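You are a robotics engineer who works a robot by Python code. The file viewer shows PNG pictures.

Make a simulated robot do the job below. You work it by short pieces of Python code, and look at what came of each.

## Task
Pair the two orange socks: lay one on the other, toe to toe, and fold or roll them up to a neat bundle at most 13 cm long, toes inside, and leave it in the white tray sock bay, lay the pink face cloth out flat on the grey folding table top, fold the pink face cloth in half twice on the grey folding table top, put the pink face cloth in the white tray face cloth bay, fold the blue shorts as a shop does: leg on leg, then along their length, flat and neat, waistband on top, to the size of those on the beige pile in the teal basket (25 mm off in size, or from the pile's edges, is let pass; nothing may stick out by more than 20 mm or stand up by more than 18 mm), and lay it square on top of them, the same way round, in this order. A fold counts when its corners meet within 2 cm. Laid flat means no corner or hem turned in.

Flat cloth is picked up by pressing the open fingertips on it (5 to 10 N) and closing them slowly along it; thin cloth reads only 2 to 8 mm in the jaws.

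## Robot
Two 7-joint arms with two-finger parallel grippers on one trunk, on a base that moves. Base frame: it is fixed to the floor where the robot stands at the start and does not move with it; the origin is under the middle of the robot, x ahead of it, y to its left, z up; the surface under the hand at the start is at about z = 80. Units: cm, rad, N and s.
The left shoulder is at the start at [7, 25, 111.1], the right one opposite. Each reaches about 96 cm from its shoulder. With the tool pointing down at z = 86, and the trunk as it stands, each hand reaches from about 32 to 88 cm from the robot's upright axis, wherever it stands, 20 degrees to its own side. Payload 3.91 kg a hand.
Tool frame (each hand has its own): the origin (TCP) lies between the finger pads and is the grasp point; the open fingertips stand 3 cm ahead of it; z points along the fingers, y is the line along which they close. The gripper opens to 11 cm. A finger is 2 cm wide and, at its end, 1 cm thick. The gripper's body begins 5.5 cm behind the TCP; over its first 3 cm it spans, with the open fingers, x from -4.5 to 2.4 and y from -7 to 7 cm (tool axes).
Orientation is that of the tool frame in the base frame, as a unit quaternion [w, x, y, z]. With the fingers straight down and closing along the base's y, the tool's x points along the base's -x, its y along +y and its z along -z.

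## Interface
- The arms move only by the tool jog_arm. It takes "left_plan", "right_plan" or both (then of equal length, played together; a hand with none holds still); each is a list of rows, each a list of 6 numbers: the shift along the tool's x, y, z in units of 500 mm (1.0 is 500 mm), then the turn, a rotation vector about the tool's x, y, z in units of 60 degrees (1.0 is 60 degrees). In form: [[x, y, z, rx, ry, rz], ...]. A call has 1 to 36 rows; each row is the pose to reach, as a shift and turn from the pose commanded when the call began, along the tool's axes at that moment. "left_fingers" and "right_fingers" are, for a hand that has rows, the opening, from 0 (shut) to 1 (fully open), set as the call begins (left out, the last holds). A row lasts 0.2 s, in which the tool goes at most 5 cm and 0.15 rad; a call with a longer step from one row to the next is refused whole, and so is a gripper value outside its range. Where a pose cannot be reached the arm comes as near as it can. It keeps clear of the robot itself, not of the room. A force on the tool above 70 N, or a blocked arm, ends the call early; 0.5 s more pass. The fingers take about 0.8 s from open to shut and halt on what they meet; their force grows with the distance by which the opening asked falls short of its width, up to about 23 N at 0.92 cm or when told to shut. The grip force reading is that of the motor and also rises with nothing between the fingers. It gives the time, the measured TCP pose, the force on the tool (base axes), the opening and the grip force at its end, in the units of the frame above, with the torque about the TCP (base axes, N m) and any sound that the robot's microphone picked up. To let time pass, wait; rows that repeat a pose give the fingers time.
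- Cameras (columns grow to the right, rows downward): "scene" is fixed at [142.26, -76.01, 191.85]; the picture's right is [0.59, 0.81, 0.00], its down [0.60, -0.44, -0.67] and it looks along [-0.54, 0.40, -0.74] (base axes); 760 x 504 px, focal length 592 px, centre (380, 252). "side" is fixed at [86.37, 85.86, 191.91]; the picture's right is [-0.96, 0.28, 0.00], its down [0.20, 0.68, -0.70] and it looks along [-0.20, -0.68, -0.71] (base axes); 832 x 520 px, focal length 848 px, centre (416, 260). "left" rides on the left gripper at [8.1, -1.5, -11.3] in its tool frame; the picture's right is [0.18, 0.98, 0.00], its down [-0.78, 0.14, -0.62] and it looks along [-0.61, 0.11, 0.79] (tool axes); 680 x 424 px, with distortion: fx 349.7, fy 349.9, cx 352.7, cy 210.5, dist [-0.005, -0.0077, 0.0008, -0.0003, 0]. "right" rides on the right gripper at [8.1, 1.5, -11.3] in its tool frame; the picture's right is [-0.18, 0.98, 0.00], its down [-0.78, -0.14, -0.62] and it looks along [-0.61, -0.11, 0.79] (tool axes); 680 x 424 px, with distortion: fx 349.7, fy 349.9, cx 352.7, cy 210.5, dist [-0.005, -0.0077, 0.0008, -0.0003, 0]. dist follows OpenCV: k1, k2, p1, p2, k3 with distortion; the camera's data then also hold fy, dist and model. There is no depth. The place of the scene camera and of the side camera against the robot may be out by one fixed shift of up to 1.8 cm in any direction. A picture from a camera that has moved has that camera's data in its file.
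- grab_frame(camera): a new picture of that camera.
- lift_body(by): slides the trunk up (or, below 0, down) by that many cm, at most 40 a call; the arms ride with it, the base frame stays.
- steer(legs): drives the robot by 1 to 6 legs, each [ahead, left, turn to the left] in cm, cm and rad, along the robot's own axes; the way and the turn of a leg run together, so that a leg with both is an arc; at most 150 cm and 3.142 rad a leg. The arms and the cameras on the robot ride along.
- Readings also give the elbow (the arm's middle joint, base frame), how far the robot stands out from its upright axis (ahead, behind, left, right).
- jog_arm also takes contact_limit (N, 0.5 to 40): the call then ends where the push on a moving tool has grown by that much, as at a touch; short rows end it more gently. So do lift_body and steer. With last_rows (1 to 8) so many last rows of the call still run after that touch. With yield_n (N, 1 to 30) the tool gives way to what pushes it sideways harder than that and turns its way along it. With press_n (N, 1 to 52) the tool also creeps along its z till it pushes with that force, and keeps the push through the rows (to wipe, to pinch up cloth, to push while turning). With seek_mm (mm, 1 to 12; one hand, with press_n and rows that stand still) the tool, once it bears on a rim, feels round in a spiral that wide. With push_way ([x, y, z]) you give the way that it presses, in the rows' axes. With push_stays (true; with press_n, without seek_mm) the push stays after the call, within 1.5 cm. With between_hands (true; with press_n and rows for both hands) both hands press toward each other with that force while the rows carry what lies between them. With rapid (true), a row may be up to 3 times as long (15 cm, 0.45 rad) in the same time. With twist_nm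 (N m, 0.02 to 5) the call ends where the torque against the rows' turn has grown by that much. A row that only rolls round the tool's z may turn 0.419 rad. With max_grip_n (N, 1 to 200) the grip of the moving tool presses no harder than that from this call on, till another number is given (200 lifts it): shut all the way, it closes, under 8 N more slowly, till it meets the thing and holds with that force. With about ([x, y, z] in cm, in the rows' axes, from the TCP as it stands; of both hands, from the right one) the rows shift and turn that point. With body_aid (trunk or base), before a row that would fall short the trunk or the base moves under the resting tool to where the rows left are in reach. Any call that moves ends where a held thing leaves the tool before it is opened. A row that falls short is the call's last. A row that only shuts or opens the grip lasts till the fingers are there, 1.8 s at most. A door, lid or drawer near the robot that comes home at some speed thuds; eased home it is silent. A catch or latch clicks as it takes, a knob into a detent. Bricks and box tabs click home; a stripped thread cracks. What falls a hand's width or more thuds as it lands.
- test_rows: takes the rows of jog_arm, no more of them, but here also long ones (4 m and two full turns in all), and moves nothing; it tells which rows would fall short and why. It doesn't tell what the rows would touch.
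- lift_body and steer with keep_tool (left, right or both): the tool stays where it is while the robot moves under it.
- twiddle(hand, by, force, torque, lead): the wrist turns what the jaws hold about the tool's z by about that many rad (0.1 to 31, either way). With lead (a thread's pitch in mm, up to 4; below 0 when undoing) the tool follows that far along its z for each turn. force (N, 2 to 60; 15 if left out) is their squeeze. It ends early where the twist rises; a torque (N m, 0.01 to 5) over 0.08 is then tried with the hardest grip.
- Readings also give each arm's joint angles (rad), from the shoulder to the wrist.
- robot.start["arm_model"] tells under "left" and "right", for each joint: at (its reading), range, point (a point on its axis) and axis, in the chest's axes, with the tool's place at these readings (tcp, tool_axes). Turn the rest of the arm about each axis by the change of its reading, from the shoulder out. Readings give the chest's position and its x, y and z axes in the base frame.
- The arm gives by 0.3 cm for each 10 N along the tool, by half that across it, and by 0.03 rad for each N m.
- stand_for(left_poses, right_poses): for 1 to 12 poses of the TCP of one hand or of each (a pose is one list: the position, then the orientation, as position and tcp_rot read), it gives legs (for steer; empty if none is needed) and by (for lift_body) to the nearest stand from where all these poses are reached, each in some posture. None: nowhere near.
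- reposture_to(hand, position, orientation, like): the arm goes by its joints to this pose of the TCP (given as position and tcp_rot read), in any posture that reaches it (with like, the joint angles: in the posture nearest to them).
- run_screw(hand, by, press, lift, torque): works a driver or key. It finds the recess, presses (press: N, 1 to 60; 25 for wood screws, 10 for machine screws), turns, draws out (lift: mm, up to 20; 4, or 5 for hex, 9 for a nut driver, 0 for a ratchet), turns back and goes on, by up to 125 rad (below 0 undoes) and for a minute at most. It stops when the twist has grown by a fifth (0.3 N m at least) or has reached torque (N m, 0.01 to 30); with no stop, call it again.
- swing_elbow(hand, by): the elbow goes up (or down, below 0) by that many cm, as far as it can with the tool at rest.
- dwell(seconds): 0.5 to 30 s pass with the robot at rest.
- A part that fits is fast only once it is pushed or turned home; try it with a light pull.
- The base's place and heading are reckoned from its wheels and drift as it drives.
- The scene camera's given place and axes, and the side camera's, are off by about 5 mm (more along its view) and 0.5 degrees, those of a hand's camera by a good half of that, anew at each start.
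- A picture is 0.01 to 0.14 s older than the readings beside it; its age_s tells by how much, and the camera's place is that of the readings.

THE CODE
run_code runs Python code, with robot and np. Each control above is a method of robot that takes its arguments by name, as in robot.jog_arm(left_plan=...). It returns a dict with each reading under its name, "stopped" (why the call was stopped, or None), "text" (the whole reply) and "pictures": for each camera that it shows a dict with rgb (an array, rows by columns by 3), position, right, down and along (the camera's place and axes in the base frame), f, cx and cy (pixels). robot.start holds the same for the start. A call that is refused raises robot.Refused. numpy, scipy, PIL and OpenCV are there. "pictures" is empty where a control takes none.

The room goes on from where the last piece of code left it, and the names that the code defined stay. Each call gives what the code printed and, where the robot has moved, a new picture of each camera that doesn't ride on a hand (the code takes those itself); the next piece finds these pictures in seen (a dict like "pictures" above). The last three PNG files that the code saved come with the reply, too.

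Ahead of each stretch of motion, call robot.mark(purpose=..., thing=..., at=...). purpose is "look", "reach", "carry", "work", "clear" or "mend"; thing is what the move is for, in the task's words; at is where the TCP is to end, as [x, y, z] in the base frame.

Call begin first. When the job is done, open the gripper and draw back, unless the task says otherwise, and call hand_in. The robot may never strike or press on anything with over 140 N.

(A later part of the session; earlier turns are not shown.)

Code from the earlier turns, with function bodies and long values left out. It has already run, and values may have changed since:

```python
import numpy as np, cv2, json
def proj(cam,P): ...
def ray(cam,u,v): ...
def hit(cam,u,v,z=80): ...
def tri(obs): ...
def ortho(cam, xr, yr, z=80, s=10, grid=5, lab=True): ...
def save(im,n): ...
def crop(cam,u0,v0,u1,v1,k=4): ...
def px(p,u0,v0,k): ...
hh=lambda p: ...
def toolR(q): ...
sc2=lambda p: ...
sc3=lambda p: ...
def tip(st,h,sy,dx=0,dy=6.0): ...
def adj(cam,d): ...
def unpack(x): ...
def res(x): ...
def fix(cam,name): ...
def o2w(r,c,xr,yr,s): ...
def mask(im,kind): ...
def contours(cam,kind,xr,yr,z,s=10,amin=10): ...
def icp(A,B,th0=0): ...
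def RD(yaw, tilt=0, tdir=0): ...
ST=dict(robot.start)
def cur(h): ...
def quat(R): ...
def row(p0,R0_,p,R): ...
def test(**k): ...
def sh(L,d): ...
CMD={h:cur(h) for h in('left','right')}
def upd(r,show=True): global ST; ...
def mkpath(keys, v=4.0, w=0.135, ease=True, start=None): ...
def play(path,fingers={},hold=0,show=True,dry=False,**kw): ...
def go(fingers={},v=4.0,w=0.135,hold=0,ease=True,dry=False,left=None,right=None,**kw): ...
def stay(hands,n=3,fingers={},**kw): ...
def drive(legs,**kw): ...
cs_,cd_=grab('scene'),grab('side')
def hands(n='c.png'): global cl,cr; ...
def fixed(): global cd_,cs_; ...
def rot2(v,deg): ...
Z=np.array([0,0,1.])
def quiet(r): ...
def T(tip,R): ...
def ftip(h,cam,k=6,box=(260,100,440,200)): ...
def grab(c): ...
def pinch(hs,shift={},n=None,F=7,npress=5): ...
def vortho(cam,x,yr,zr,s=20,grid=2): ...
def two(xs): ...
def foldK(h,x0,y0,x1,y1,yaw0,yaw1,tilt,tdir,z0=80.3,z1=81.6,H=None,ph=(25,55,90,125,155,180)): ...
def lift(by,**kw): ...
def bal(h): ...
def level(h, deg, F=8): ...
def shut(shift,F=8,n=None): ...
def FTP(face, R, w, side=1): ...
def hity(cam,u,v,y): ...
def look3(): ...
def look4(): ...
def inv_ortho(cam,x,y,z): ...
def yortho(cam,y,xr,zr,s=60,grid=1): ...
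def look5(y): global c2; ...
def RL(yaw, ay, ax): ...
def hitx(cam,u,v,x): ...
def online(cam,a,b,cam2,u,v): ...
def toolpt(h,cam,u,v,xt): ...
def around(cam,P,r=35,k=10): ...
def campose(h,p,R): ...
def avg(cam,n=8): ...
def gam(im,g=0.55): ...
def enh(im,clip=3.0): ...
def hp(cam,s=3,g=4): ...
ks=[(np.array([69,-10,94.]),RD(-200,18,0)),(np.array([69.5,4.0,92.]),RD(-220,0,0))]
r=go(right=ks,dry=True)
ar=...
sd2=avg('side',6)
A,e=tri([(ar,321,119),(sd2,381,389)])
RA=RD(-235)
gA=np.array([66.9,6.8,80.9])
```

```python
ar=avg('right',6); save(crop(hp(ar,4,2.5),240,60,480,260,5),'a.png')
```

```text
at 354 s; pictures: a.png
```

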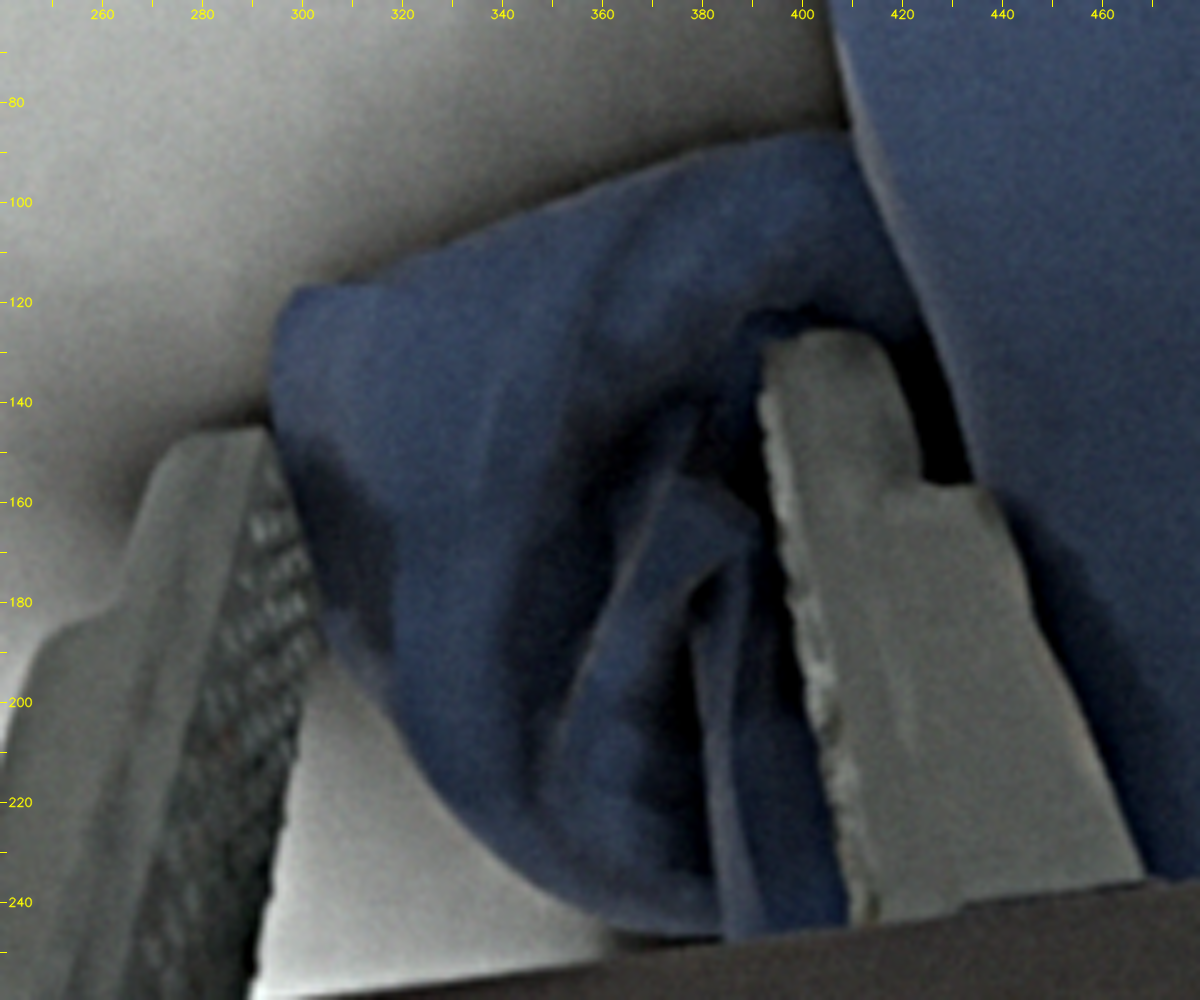

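```python
p,R=level('right',-10); d=CMD['right'][1][:,1].copy()
p=p+0.3*d-0.4*Z
go(right=[(p,R)],fingers={'right':3.7},v=1,w=0.07)
stay(['right'],2,press_n=8,push_stays=True); print(bal('right'))
w=ST['right_grip_width']
shut({'right':CMD['right'][1][:,1]*np.array([1,1,0])*(w-0.8)/2},F=8)
stay(['right'],3,fingers={'right':0},max_grip_n=200)
hands(); ar=avg('right',4); save(crop(hp(ar,4,2.5),240,60,480,260,5),'a.png')
```

```text
t=355.3 stopped=None
 left p=[45.4, 29.07, 105.97] F=[0.3, -0.1, 0.5] w=7.03 g=0.0
 right p=[67.18, 6.99, 83.82] F=[1.0, -1.3, 7.4] w=3.7 g=0.2
  note: ["right joints allow a turn about the tool's z of: [0.873, -4.887]"]
t=356.2 stopped=None
 left p=[45.38, 29.09, 105.98] F=[0.3, -0.1, 0.3] w=7.03 g=0.1
 right p=[67.2, 6.99, 83.81] F=[0.0, -0.8, 8.4] w=3.67 g=0.0
  note: ["right joints allow a turn about the tool's z of: [0.873, -4.887]"]
(array([-0.47, -1.96]), array([-0.81, -0.56,  0.17]))
t=359.1 stopped=None
 left p=[45.41, 29.11, 105.96] F=[0.2, 0.0, 0.5] w=7.03 g=0.1
 right p=[66.01, 6.2, 83.72] F=[1.3, 0.7, 7.5] w=1.43 g=5.5
  note: ["right joints allow a turn about the tool's z of: [0.873, -5.061]"]
t=359.8 stopped=None
 left p=[45.39, 29.1, 105.97] F=[0.1, 0.2, 0.5] w=7.03 g=0.0
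 right p=[65.98, 6.19, 83.76] F=[0.0, 0.0, 9.2] w=0.75 g=17.1
  note: ["right joints allow a turn about the tool's z of: [0.873, -5.061]"]
at 360 s; pictures: scene, side, c.png, a.png
```

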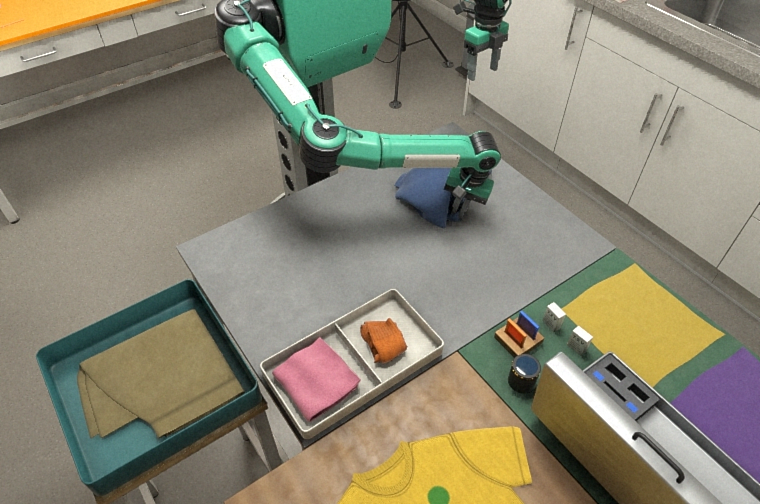

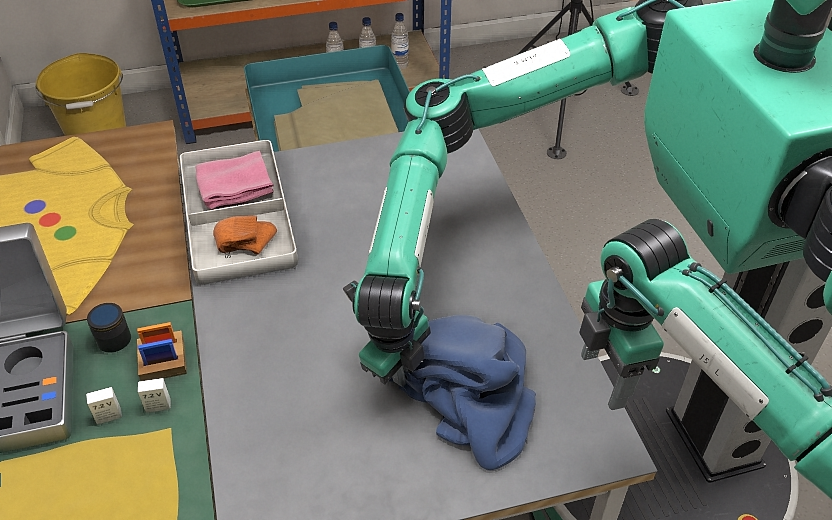

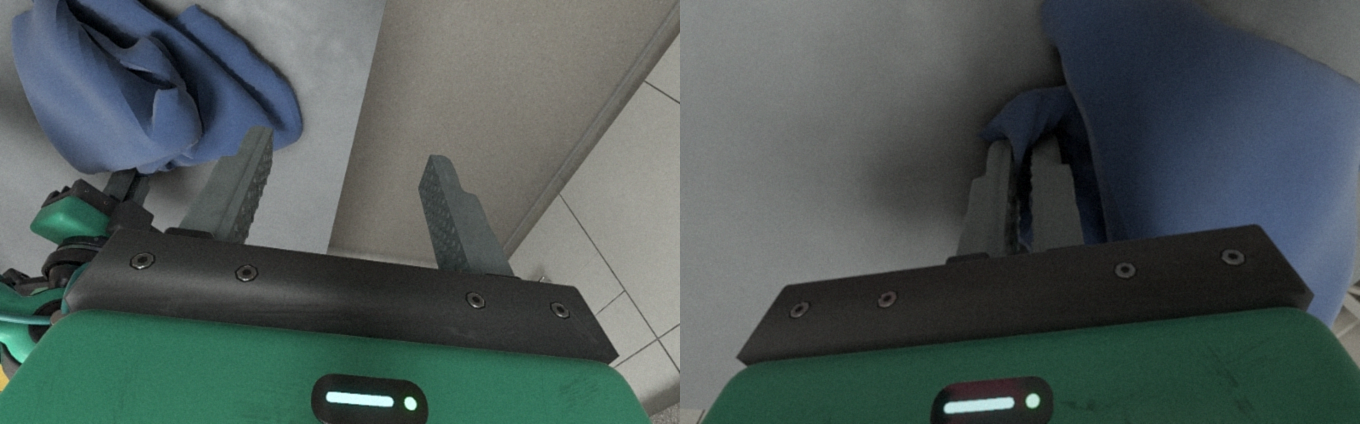

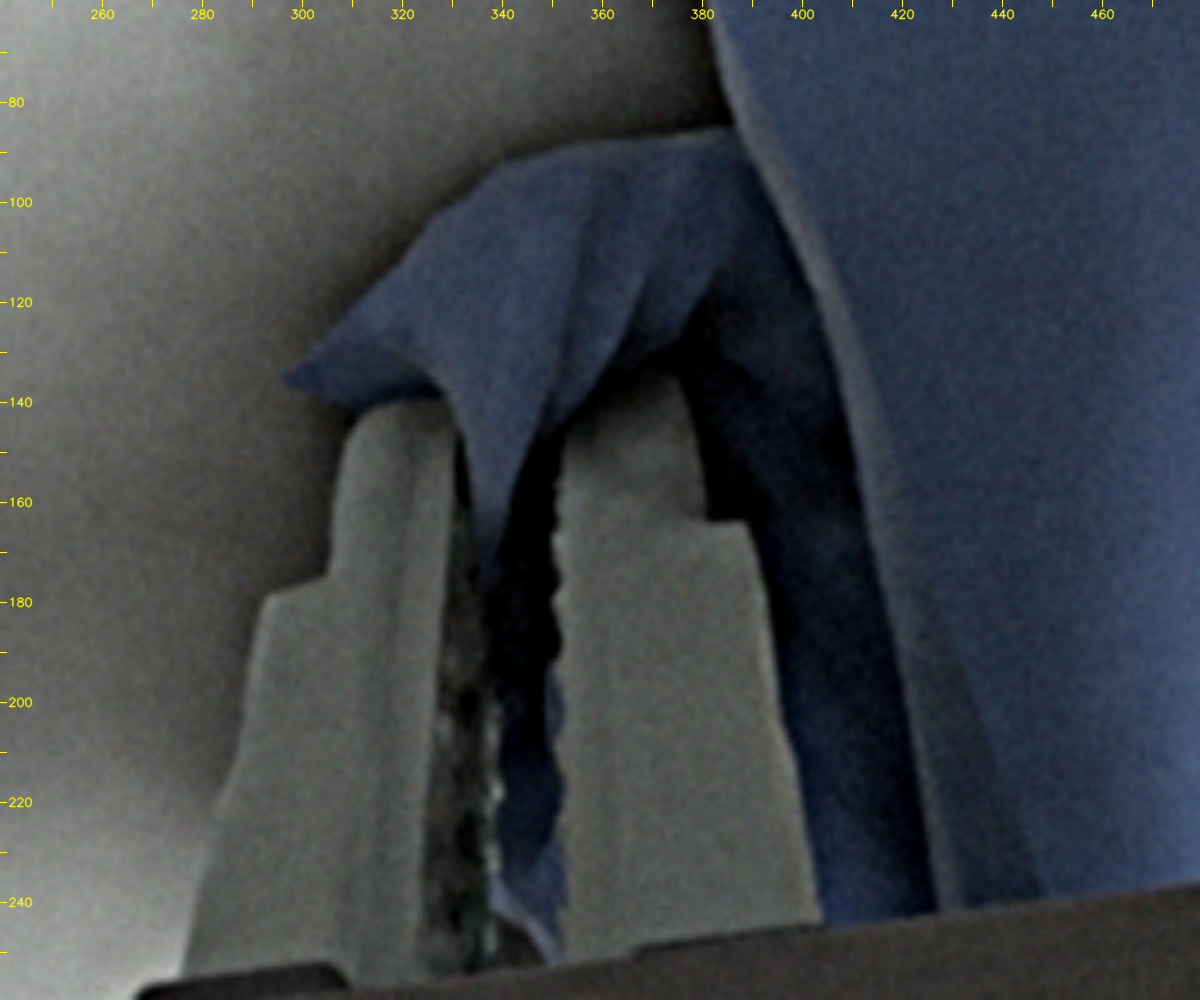

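```python
robot.mark(purpose='work',thing='blue shorts',at=[73,-8,95])
Rk=[T((67,5.5,85),RD(-238,4,215)),T((71,0,90),RD(-250)),T((73,-8,92),RD(-262))]
L=[(np.array([50,28.5,105.]),RD(-30)),(np.array([59,25,101.]),RD(-80)),(np.array([65,20,96.]),RD(-134))]
r=go(left=L,right=Rk,dry=True,w=0.14)
if 'every row' in r['text']:
    go(left=L,right=Rk,w=0.14,fingers={'left':4.2})
    hands(); fixed(); al=avg('left',4); save(crop(hp(al,4,2.5),180,0,540,260,3),'a.png'); save(gam(crop(cd_,320,270,550,480,4),0.7),'b.png')
```

```text
19 rows: every row is in reach
t=364.3 stopped=None
 left p=[65.03, 19.99, 95.95] F=[0.2, -0.1, 0.1] w=4.22 g=0.1
 right p=[72.96, -8.16, 94.86] F=[-0.4, 0.2, -1.6] w=0.65 g=14.2
  note: ["left joints allow a turn about the tool's z of: [1.571, -4.363]", "right joints allow a turn about the tool's z of: [0.524, -5.236]"]
at 364 s; pictures: scene, side, c.png, a.png, b.png
```

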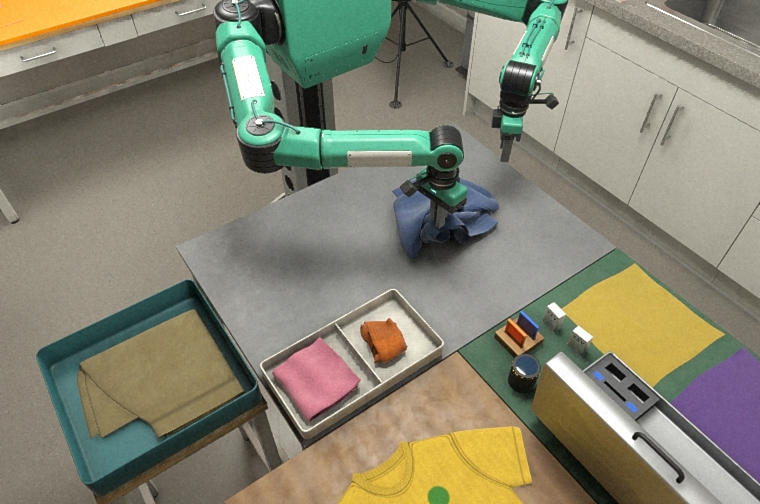

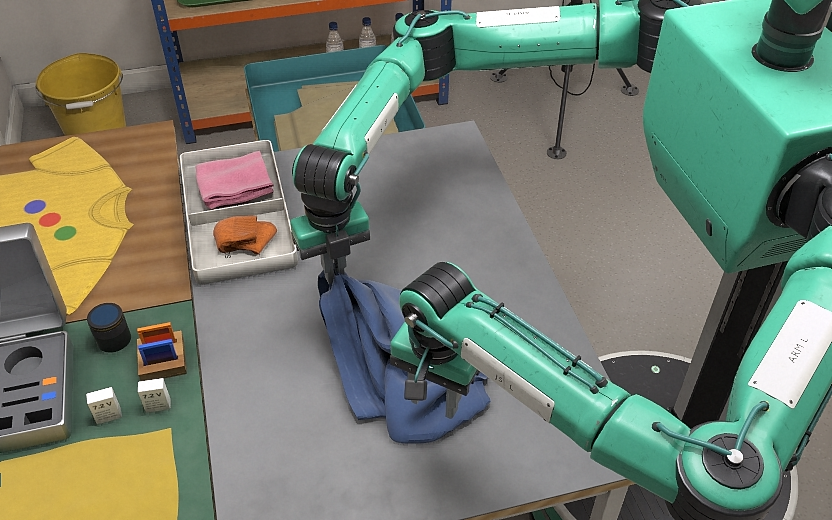

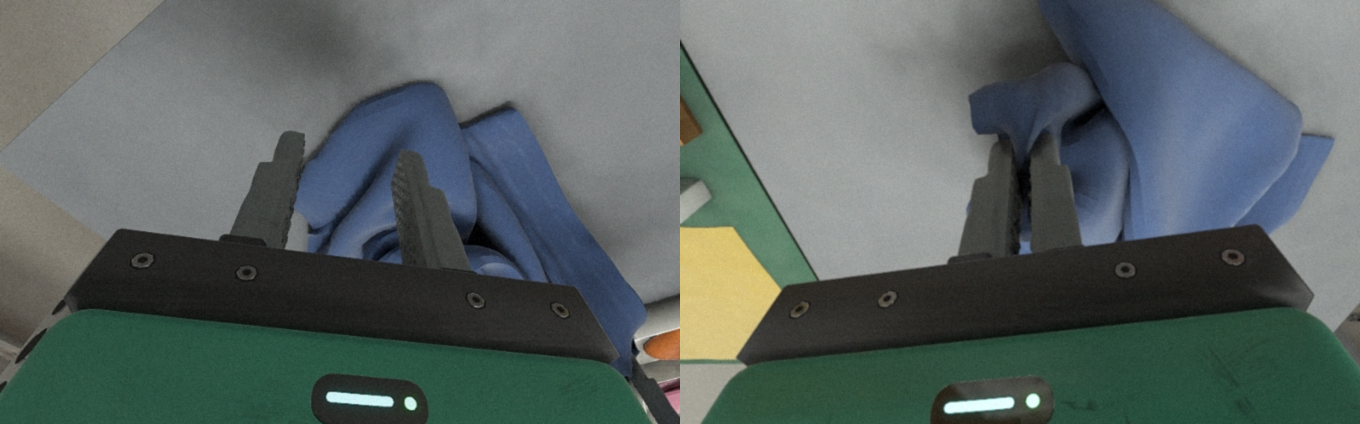

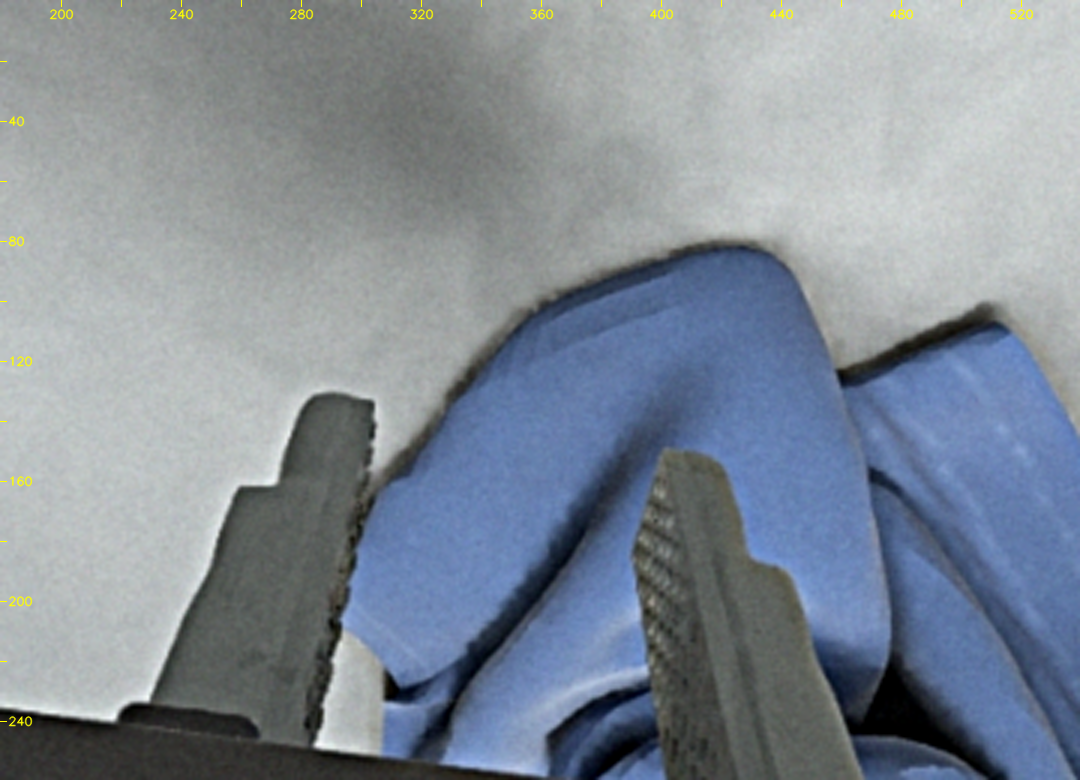

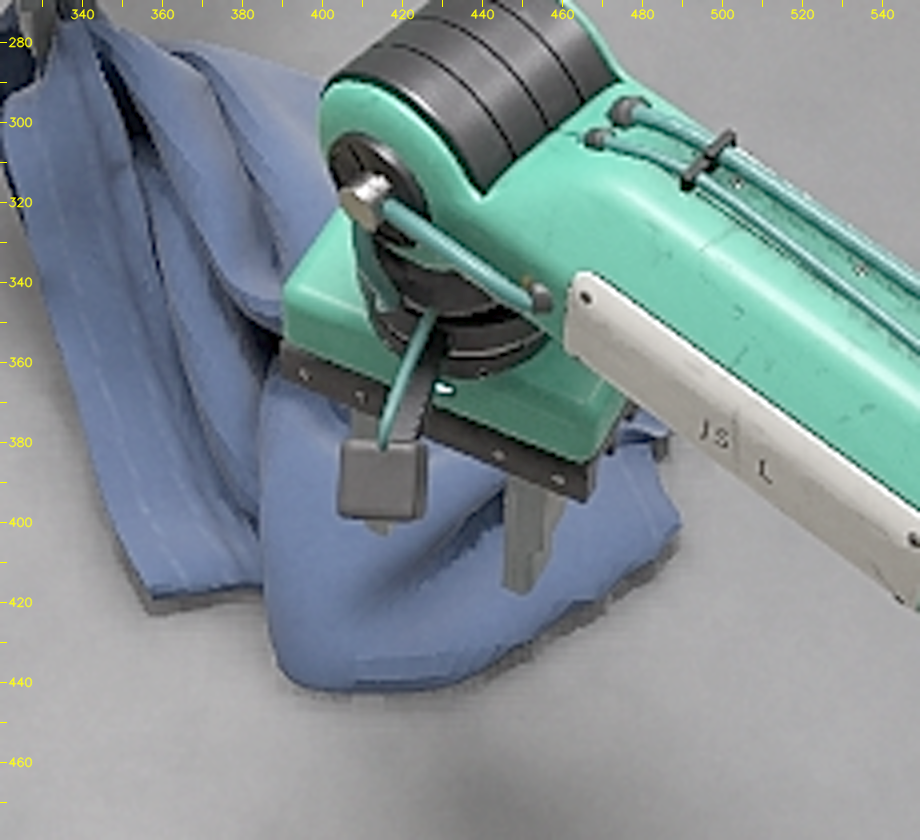

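```python
sd=avg('side',8); sc=avg('scene',8); al=avg('left',6)
Bc,e=tri([(al,514,108),(sd,357,418)]); print(Bc,e); print(tri([(al,462,125),(sd,384,417)]))
tipR=cur('right')[0]+3*cur('right')[1][:,2]; print(tipR,np.linalg.norm(Bc-tipR))
save(crop(hp(sc),380,165,510,270,8),'a.png'); save(crop(hp(al,4,2.5),440,80,680,400,3),'b.png'); save(crop(hp(sd),310,260,420,450,5),'d.png')
```

```text
[74.34121976 11.03633395 80.66988805] [0.08, 0.08]
(array([70.32973034, 11.99984231, 80.68383877]), [0.11, 0.11])
[72.9594181  -8.15153541 91.860012  ] 22.25539441374796
at 364 s; pictures: a.png, b.png, d.png
```

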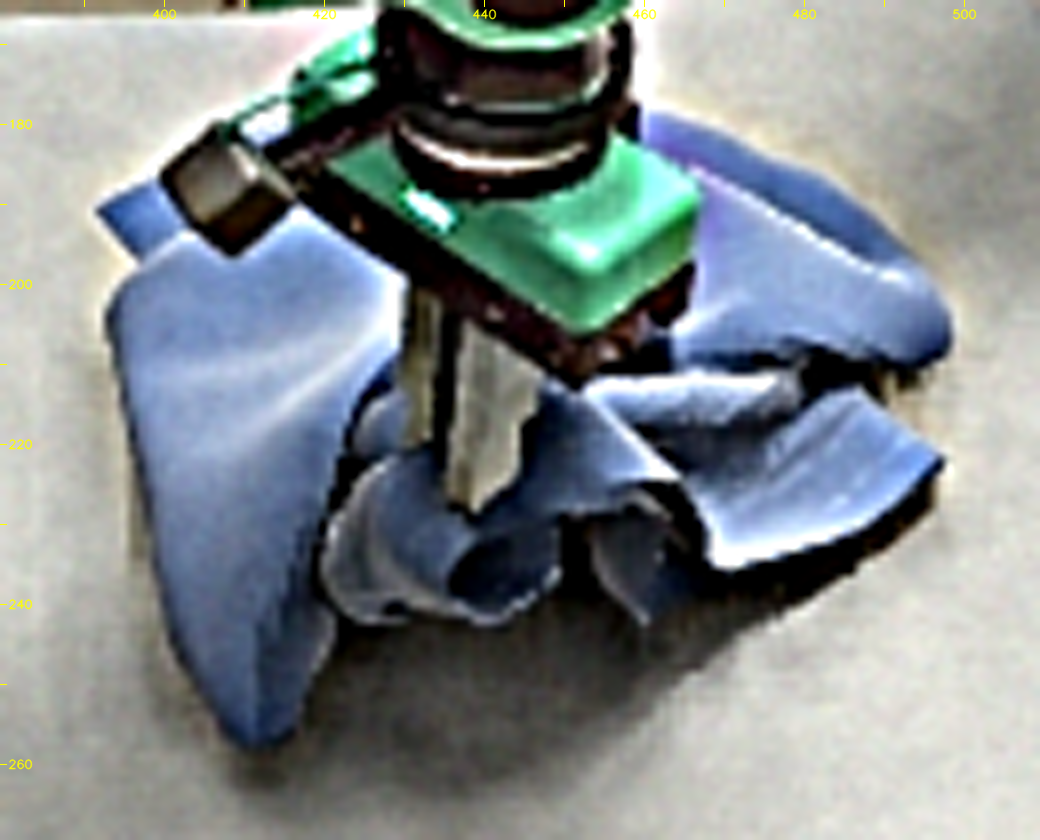

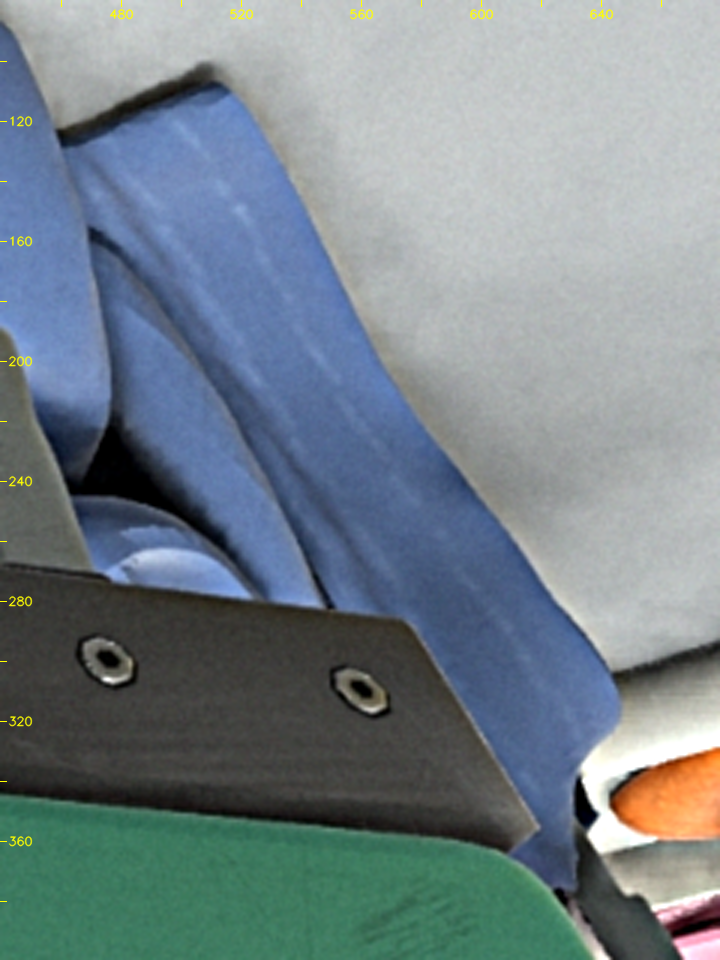

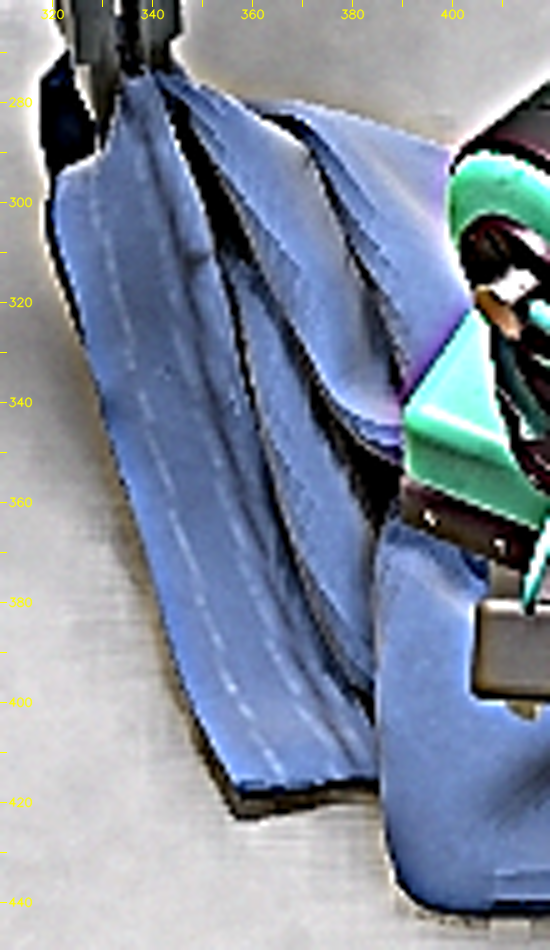

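```python
print(hit(sc,460,244,80.5),hitx(sc,460,244,73.5))
RB=RD(-102); d=np.array([-0.978,0.208,0]); n=np.array([-0.208,-0.978,0])
gB=np.array([74.34,11.04,80.5])+1.9*n+(0.6+1.8)*d
robot.mark(purpose='reach',thing='blue shorts',at=list(np.round(gB+3*Z,1)))
go(left=[T(gB-1.6*d+6*Z,RB),T(gB-1.5*d+1.3*Z,RB),T(gB+0.2*Z,RB)],fingers={'left':3.6},v=2.6)
stay(['left'],4,press_n=7.5,push_stays=True); print(bal('left'))
hands(); al=avg('left',4); save(crop(hp(al,4,2.5),240,60,480,260,5),'a.png')
```

```text
[73.84347459 -0.89981147 80.5       ] [73.5        -0.52317951 79.95209385]
t=367.4 stopped=None
 left p=[71.59, 9.57, 83.67] F=[0.6, -0.2, 1.1] w=3.62 g=0.0
 right p=[72.94, -8.19, 94.84] F=[-0.3, 0.3, -1.3] w=0.65 g=14.6
  note: ["left joints allow a turn about the tool's z of: [2.094, -4.538]"]
t=368.4 stopped=None
 left p=[71.63, 9.66, 83.28] F=[0.5, -0.1, 4.6] w=3.62 g=0.0
 right p=[72.92, -8.19, 94.86] F=[-0.3, 0.3, -1.4] w=0.65 g=14.4
  note: ["left joints allow a turn about the tool's z of: [2.094, -4.538]"]
(array([ 0.96, -0.99]), array([ 0.98, -0.21,  0.  ]))
at 368 s; pictures: scene, side, c.png, a.png
```

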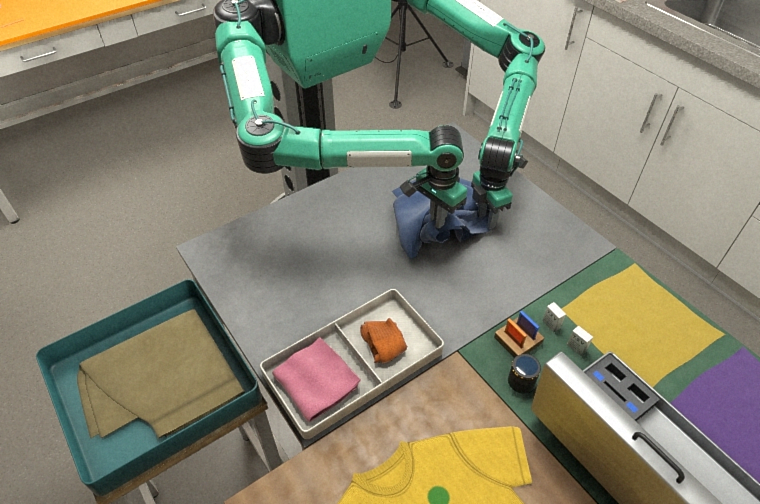

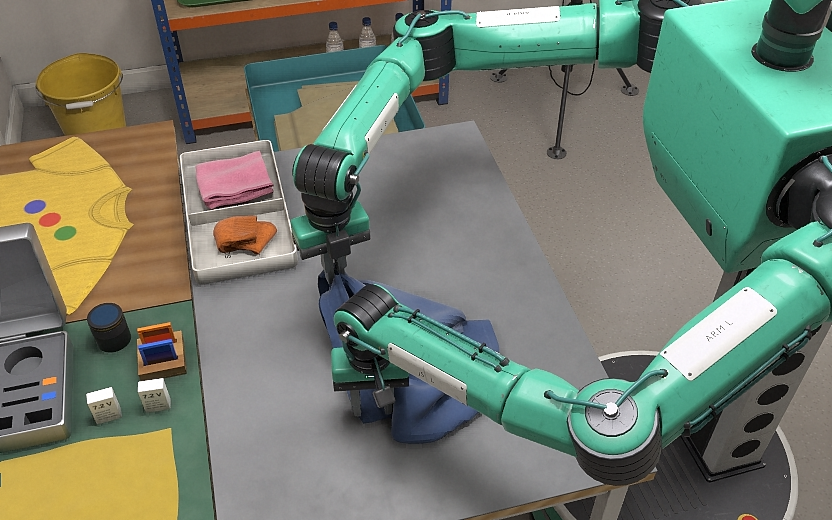

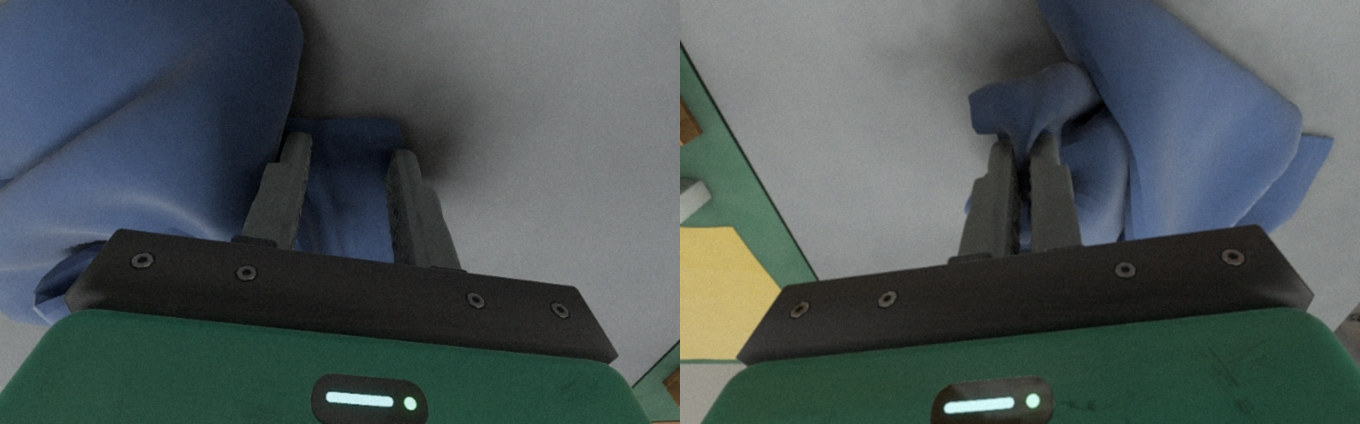

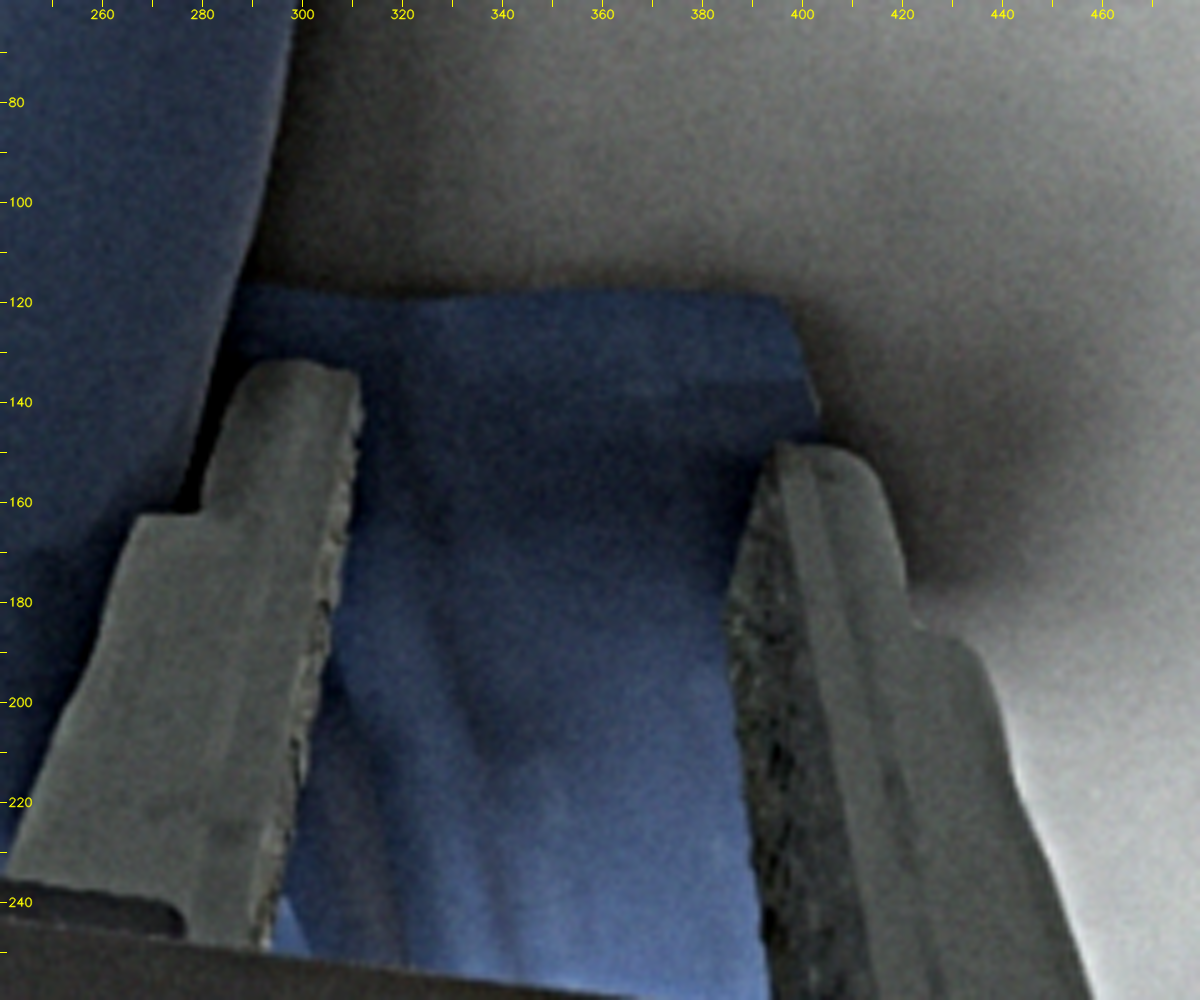

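```python
shut({'left':d*1.45},F=8)
stay(['left'],2,fingers={'left':0},max_grip_n=200)
if 0.15<ST['left_grip_width']<1.2:
    robot.mark(purpose='work',thing='blue shorts',at=[73,10,108])
    L=[T((70.5,9.8,85),RD(-100)),T((72,9.5,95),RD(-95)),T((73,9,105),RD(-90))]
    Rk=[T((73,-8.2,93),RD(-263)),T((73,-9.5,98),RD(-266)),T((73,-10.5,105),RD(-270))]
    go(left=L,right=Rk,v=3.2)
hands(); sc=avg('scene',6); sd=avg('side',6)
save(crop(hp(sc),380,120,540,280,6),'a.png'); save(crop(hp(sd),270,180,520,450,4),'b.png')
```

```text
t=371.2 stopped=None
 left p=[70.28, 9.96, 83.28] F=[0.9, -0.8, 8.1] w=0.5 g=10.9
 right p=[72.91, -8.18, 94.87] F=[-0.5, 0.9, -1.5] w=0.65 g=15.0
  note: ["left joints allow a turn about the tool's z of: [2.094, -4.538]"]
t=371.7 stopped=None
 left p=[70.26, 9.95, 83.29] F=[0.8, -0.1, 8.3] w=0.4 g=22.8
 right p=[72.91, -8.18, 94.86] F=[-0.4, 0.9, -1.6] w=0.65 g=14.0
  note: ["left joints allow a turn about the tool's z of: [2.094, -4.538]"]
t=374.7 stopped=None
 left p=[72.95, 8.96, 107.83] F=[0.1, -0.4, -0.2] w=0.4 g=23.2
 right p=[72.92, -10.68, 107.84] F=[0.0, -0.1, -1.6] w=0.62 g=14.3
  note: ["left joints allow a turn about the tool's z of: [2.269, -3.491]", "right joints allow a turn about the tool's z of: [0.524, -5.411]"]
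at 375 s; pictures: scene, side, c.png, a.png, b.png
```

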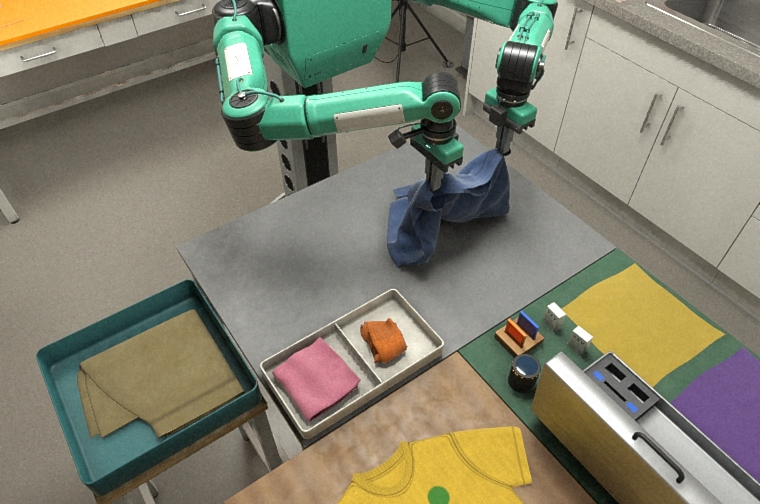

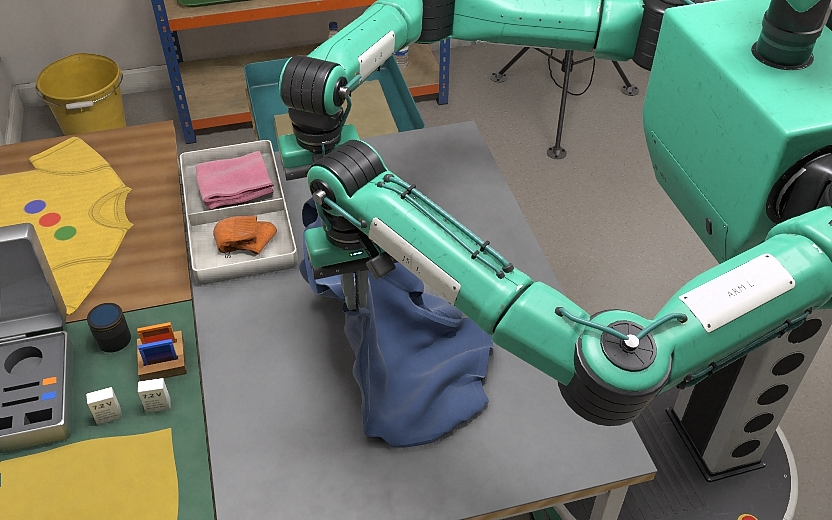

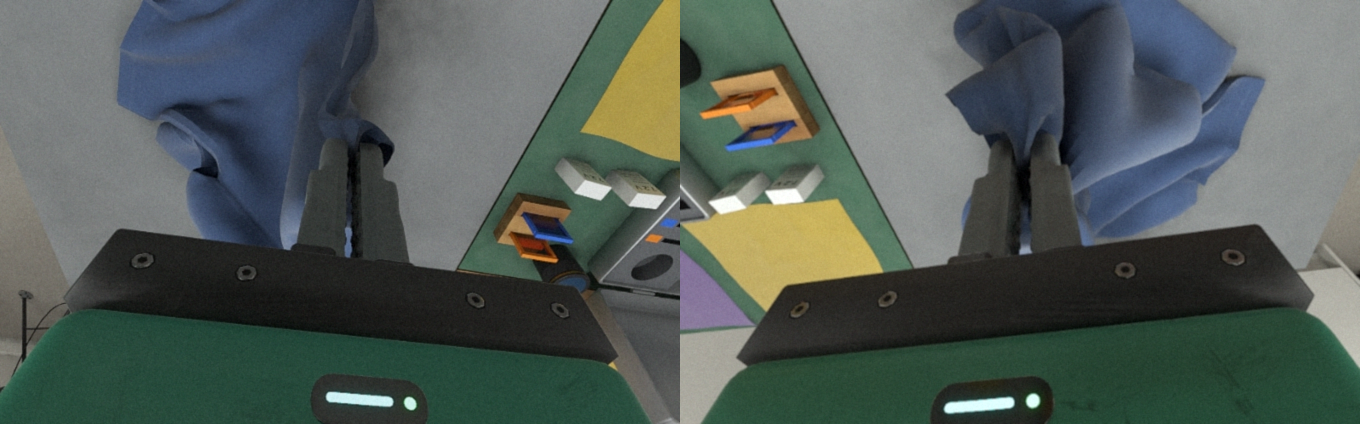

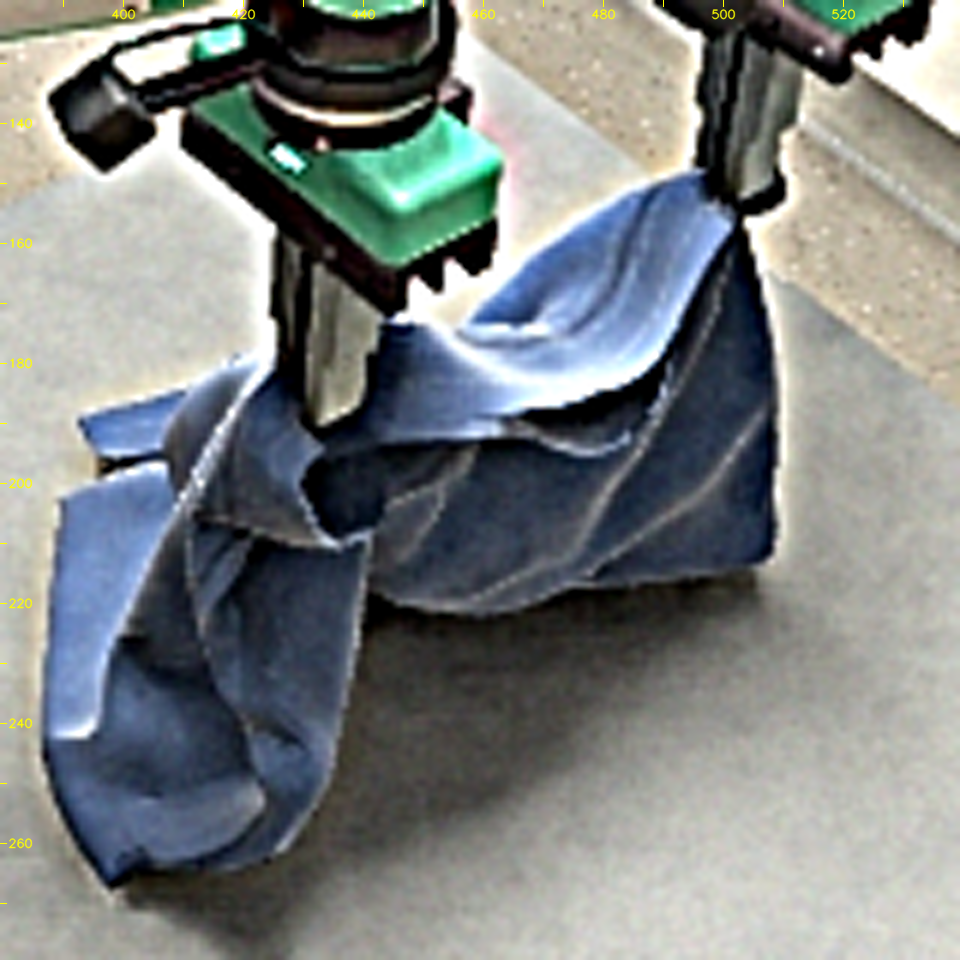

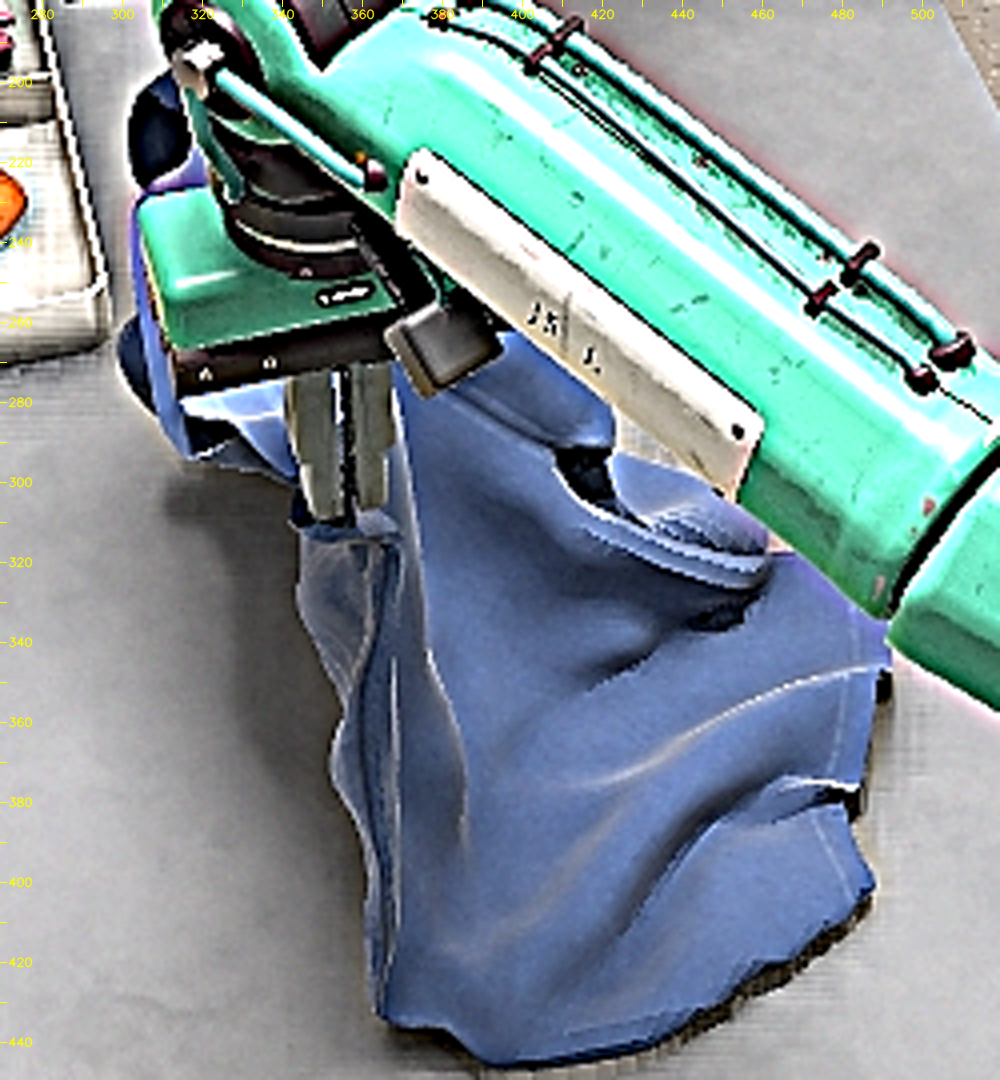

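```python
ar=avg('right',6); al=avg('left',6)
print(tri([(sc,441,210),(sd,316,293)]), tri([(sc,433,250),(sd,316,293)]))
for uv in [(441,210),(435,245),(425,262),(399,267),(411,205),(423,253)]:
    print(uv,[np.round(hit(sc,*uv,z),1) for z in (80.5,88,96)])
for uv in [(316,293),(300,270),(304,215)]:
    print('side',uv,[np.round(hit(sd,*uv,z),1) for z in (80.5,88,96)])
save(crop(hp(ar,4,2.5),240,0,600,260,3),'a.png'); save(gam(crop(sc,380,165,470,275,9),0.6),'b.png')
```

```text
(array([74.27481498, -6.16023781, 93.51095925]), [2.56, 2.56]) (array([ 75.53219916, -11.24777226,  86.33682021]), [0.33, 0.33])
(441, 210) [array([61.7,  3.2, 80.5]), array([67.3, -2.3, 88. ]), array([73.2, -8.1, 96. ])]
(435, 245) [array([70.4, -6.1, 80.5]), array([ 75.3, -10.9,  88. ]), array([ 80.6, -16.1,  96. ])]
(425, 262) [array([ 73.2, -11.7,  80.5]), array([ 78. , -16.1,  88. ]), array([ 83. , -20.8,  96. ])]
(399, 267) [array([ 70.7, -17.8,  80.5]), array([ 75.6, -21.8,  88. ]), array([ 80.9, -26. ,  96. ])]
(411, 205) [array([55.6, -2. , 80.5]), array([61.5, -7.1, 88. ]), array([ 67.9, -12.5,  96. ])]
(423, 253) [array([ 70.7, -10.2,  80.5]), array([ 75.6, -14.8,  88. ]), array([ 80.8, -19.6,  96. ])]
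side (316, 293) [array([ 75.2, -16.4,  80.5]), array([76. , -9.5, 88. ]), array([76.8, -2.1, 96. ])]
side (300, 270) [array([ 76.9, -22.8,  80.5]), array([ 77.6, -15.4,  88. ]), array([78.3, -7.5, 96. ])]
side (304, 215) [array([ 73.4, -37.2,  80.5]), array([ 74.3, -28.8,  88. ]), array([ 75.3, -19.9,  96. ])]
at 375 s; pictures: a.png, b.png
```

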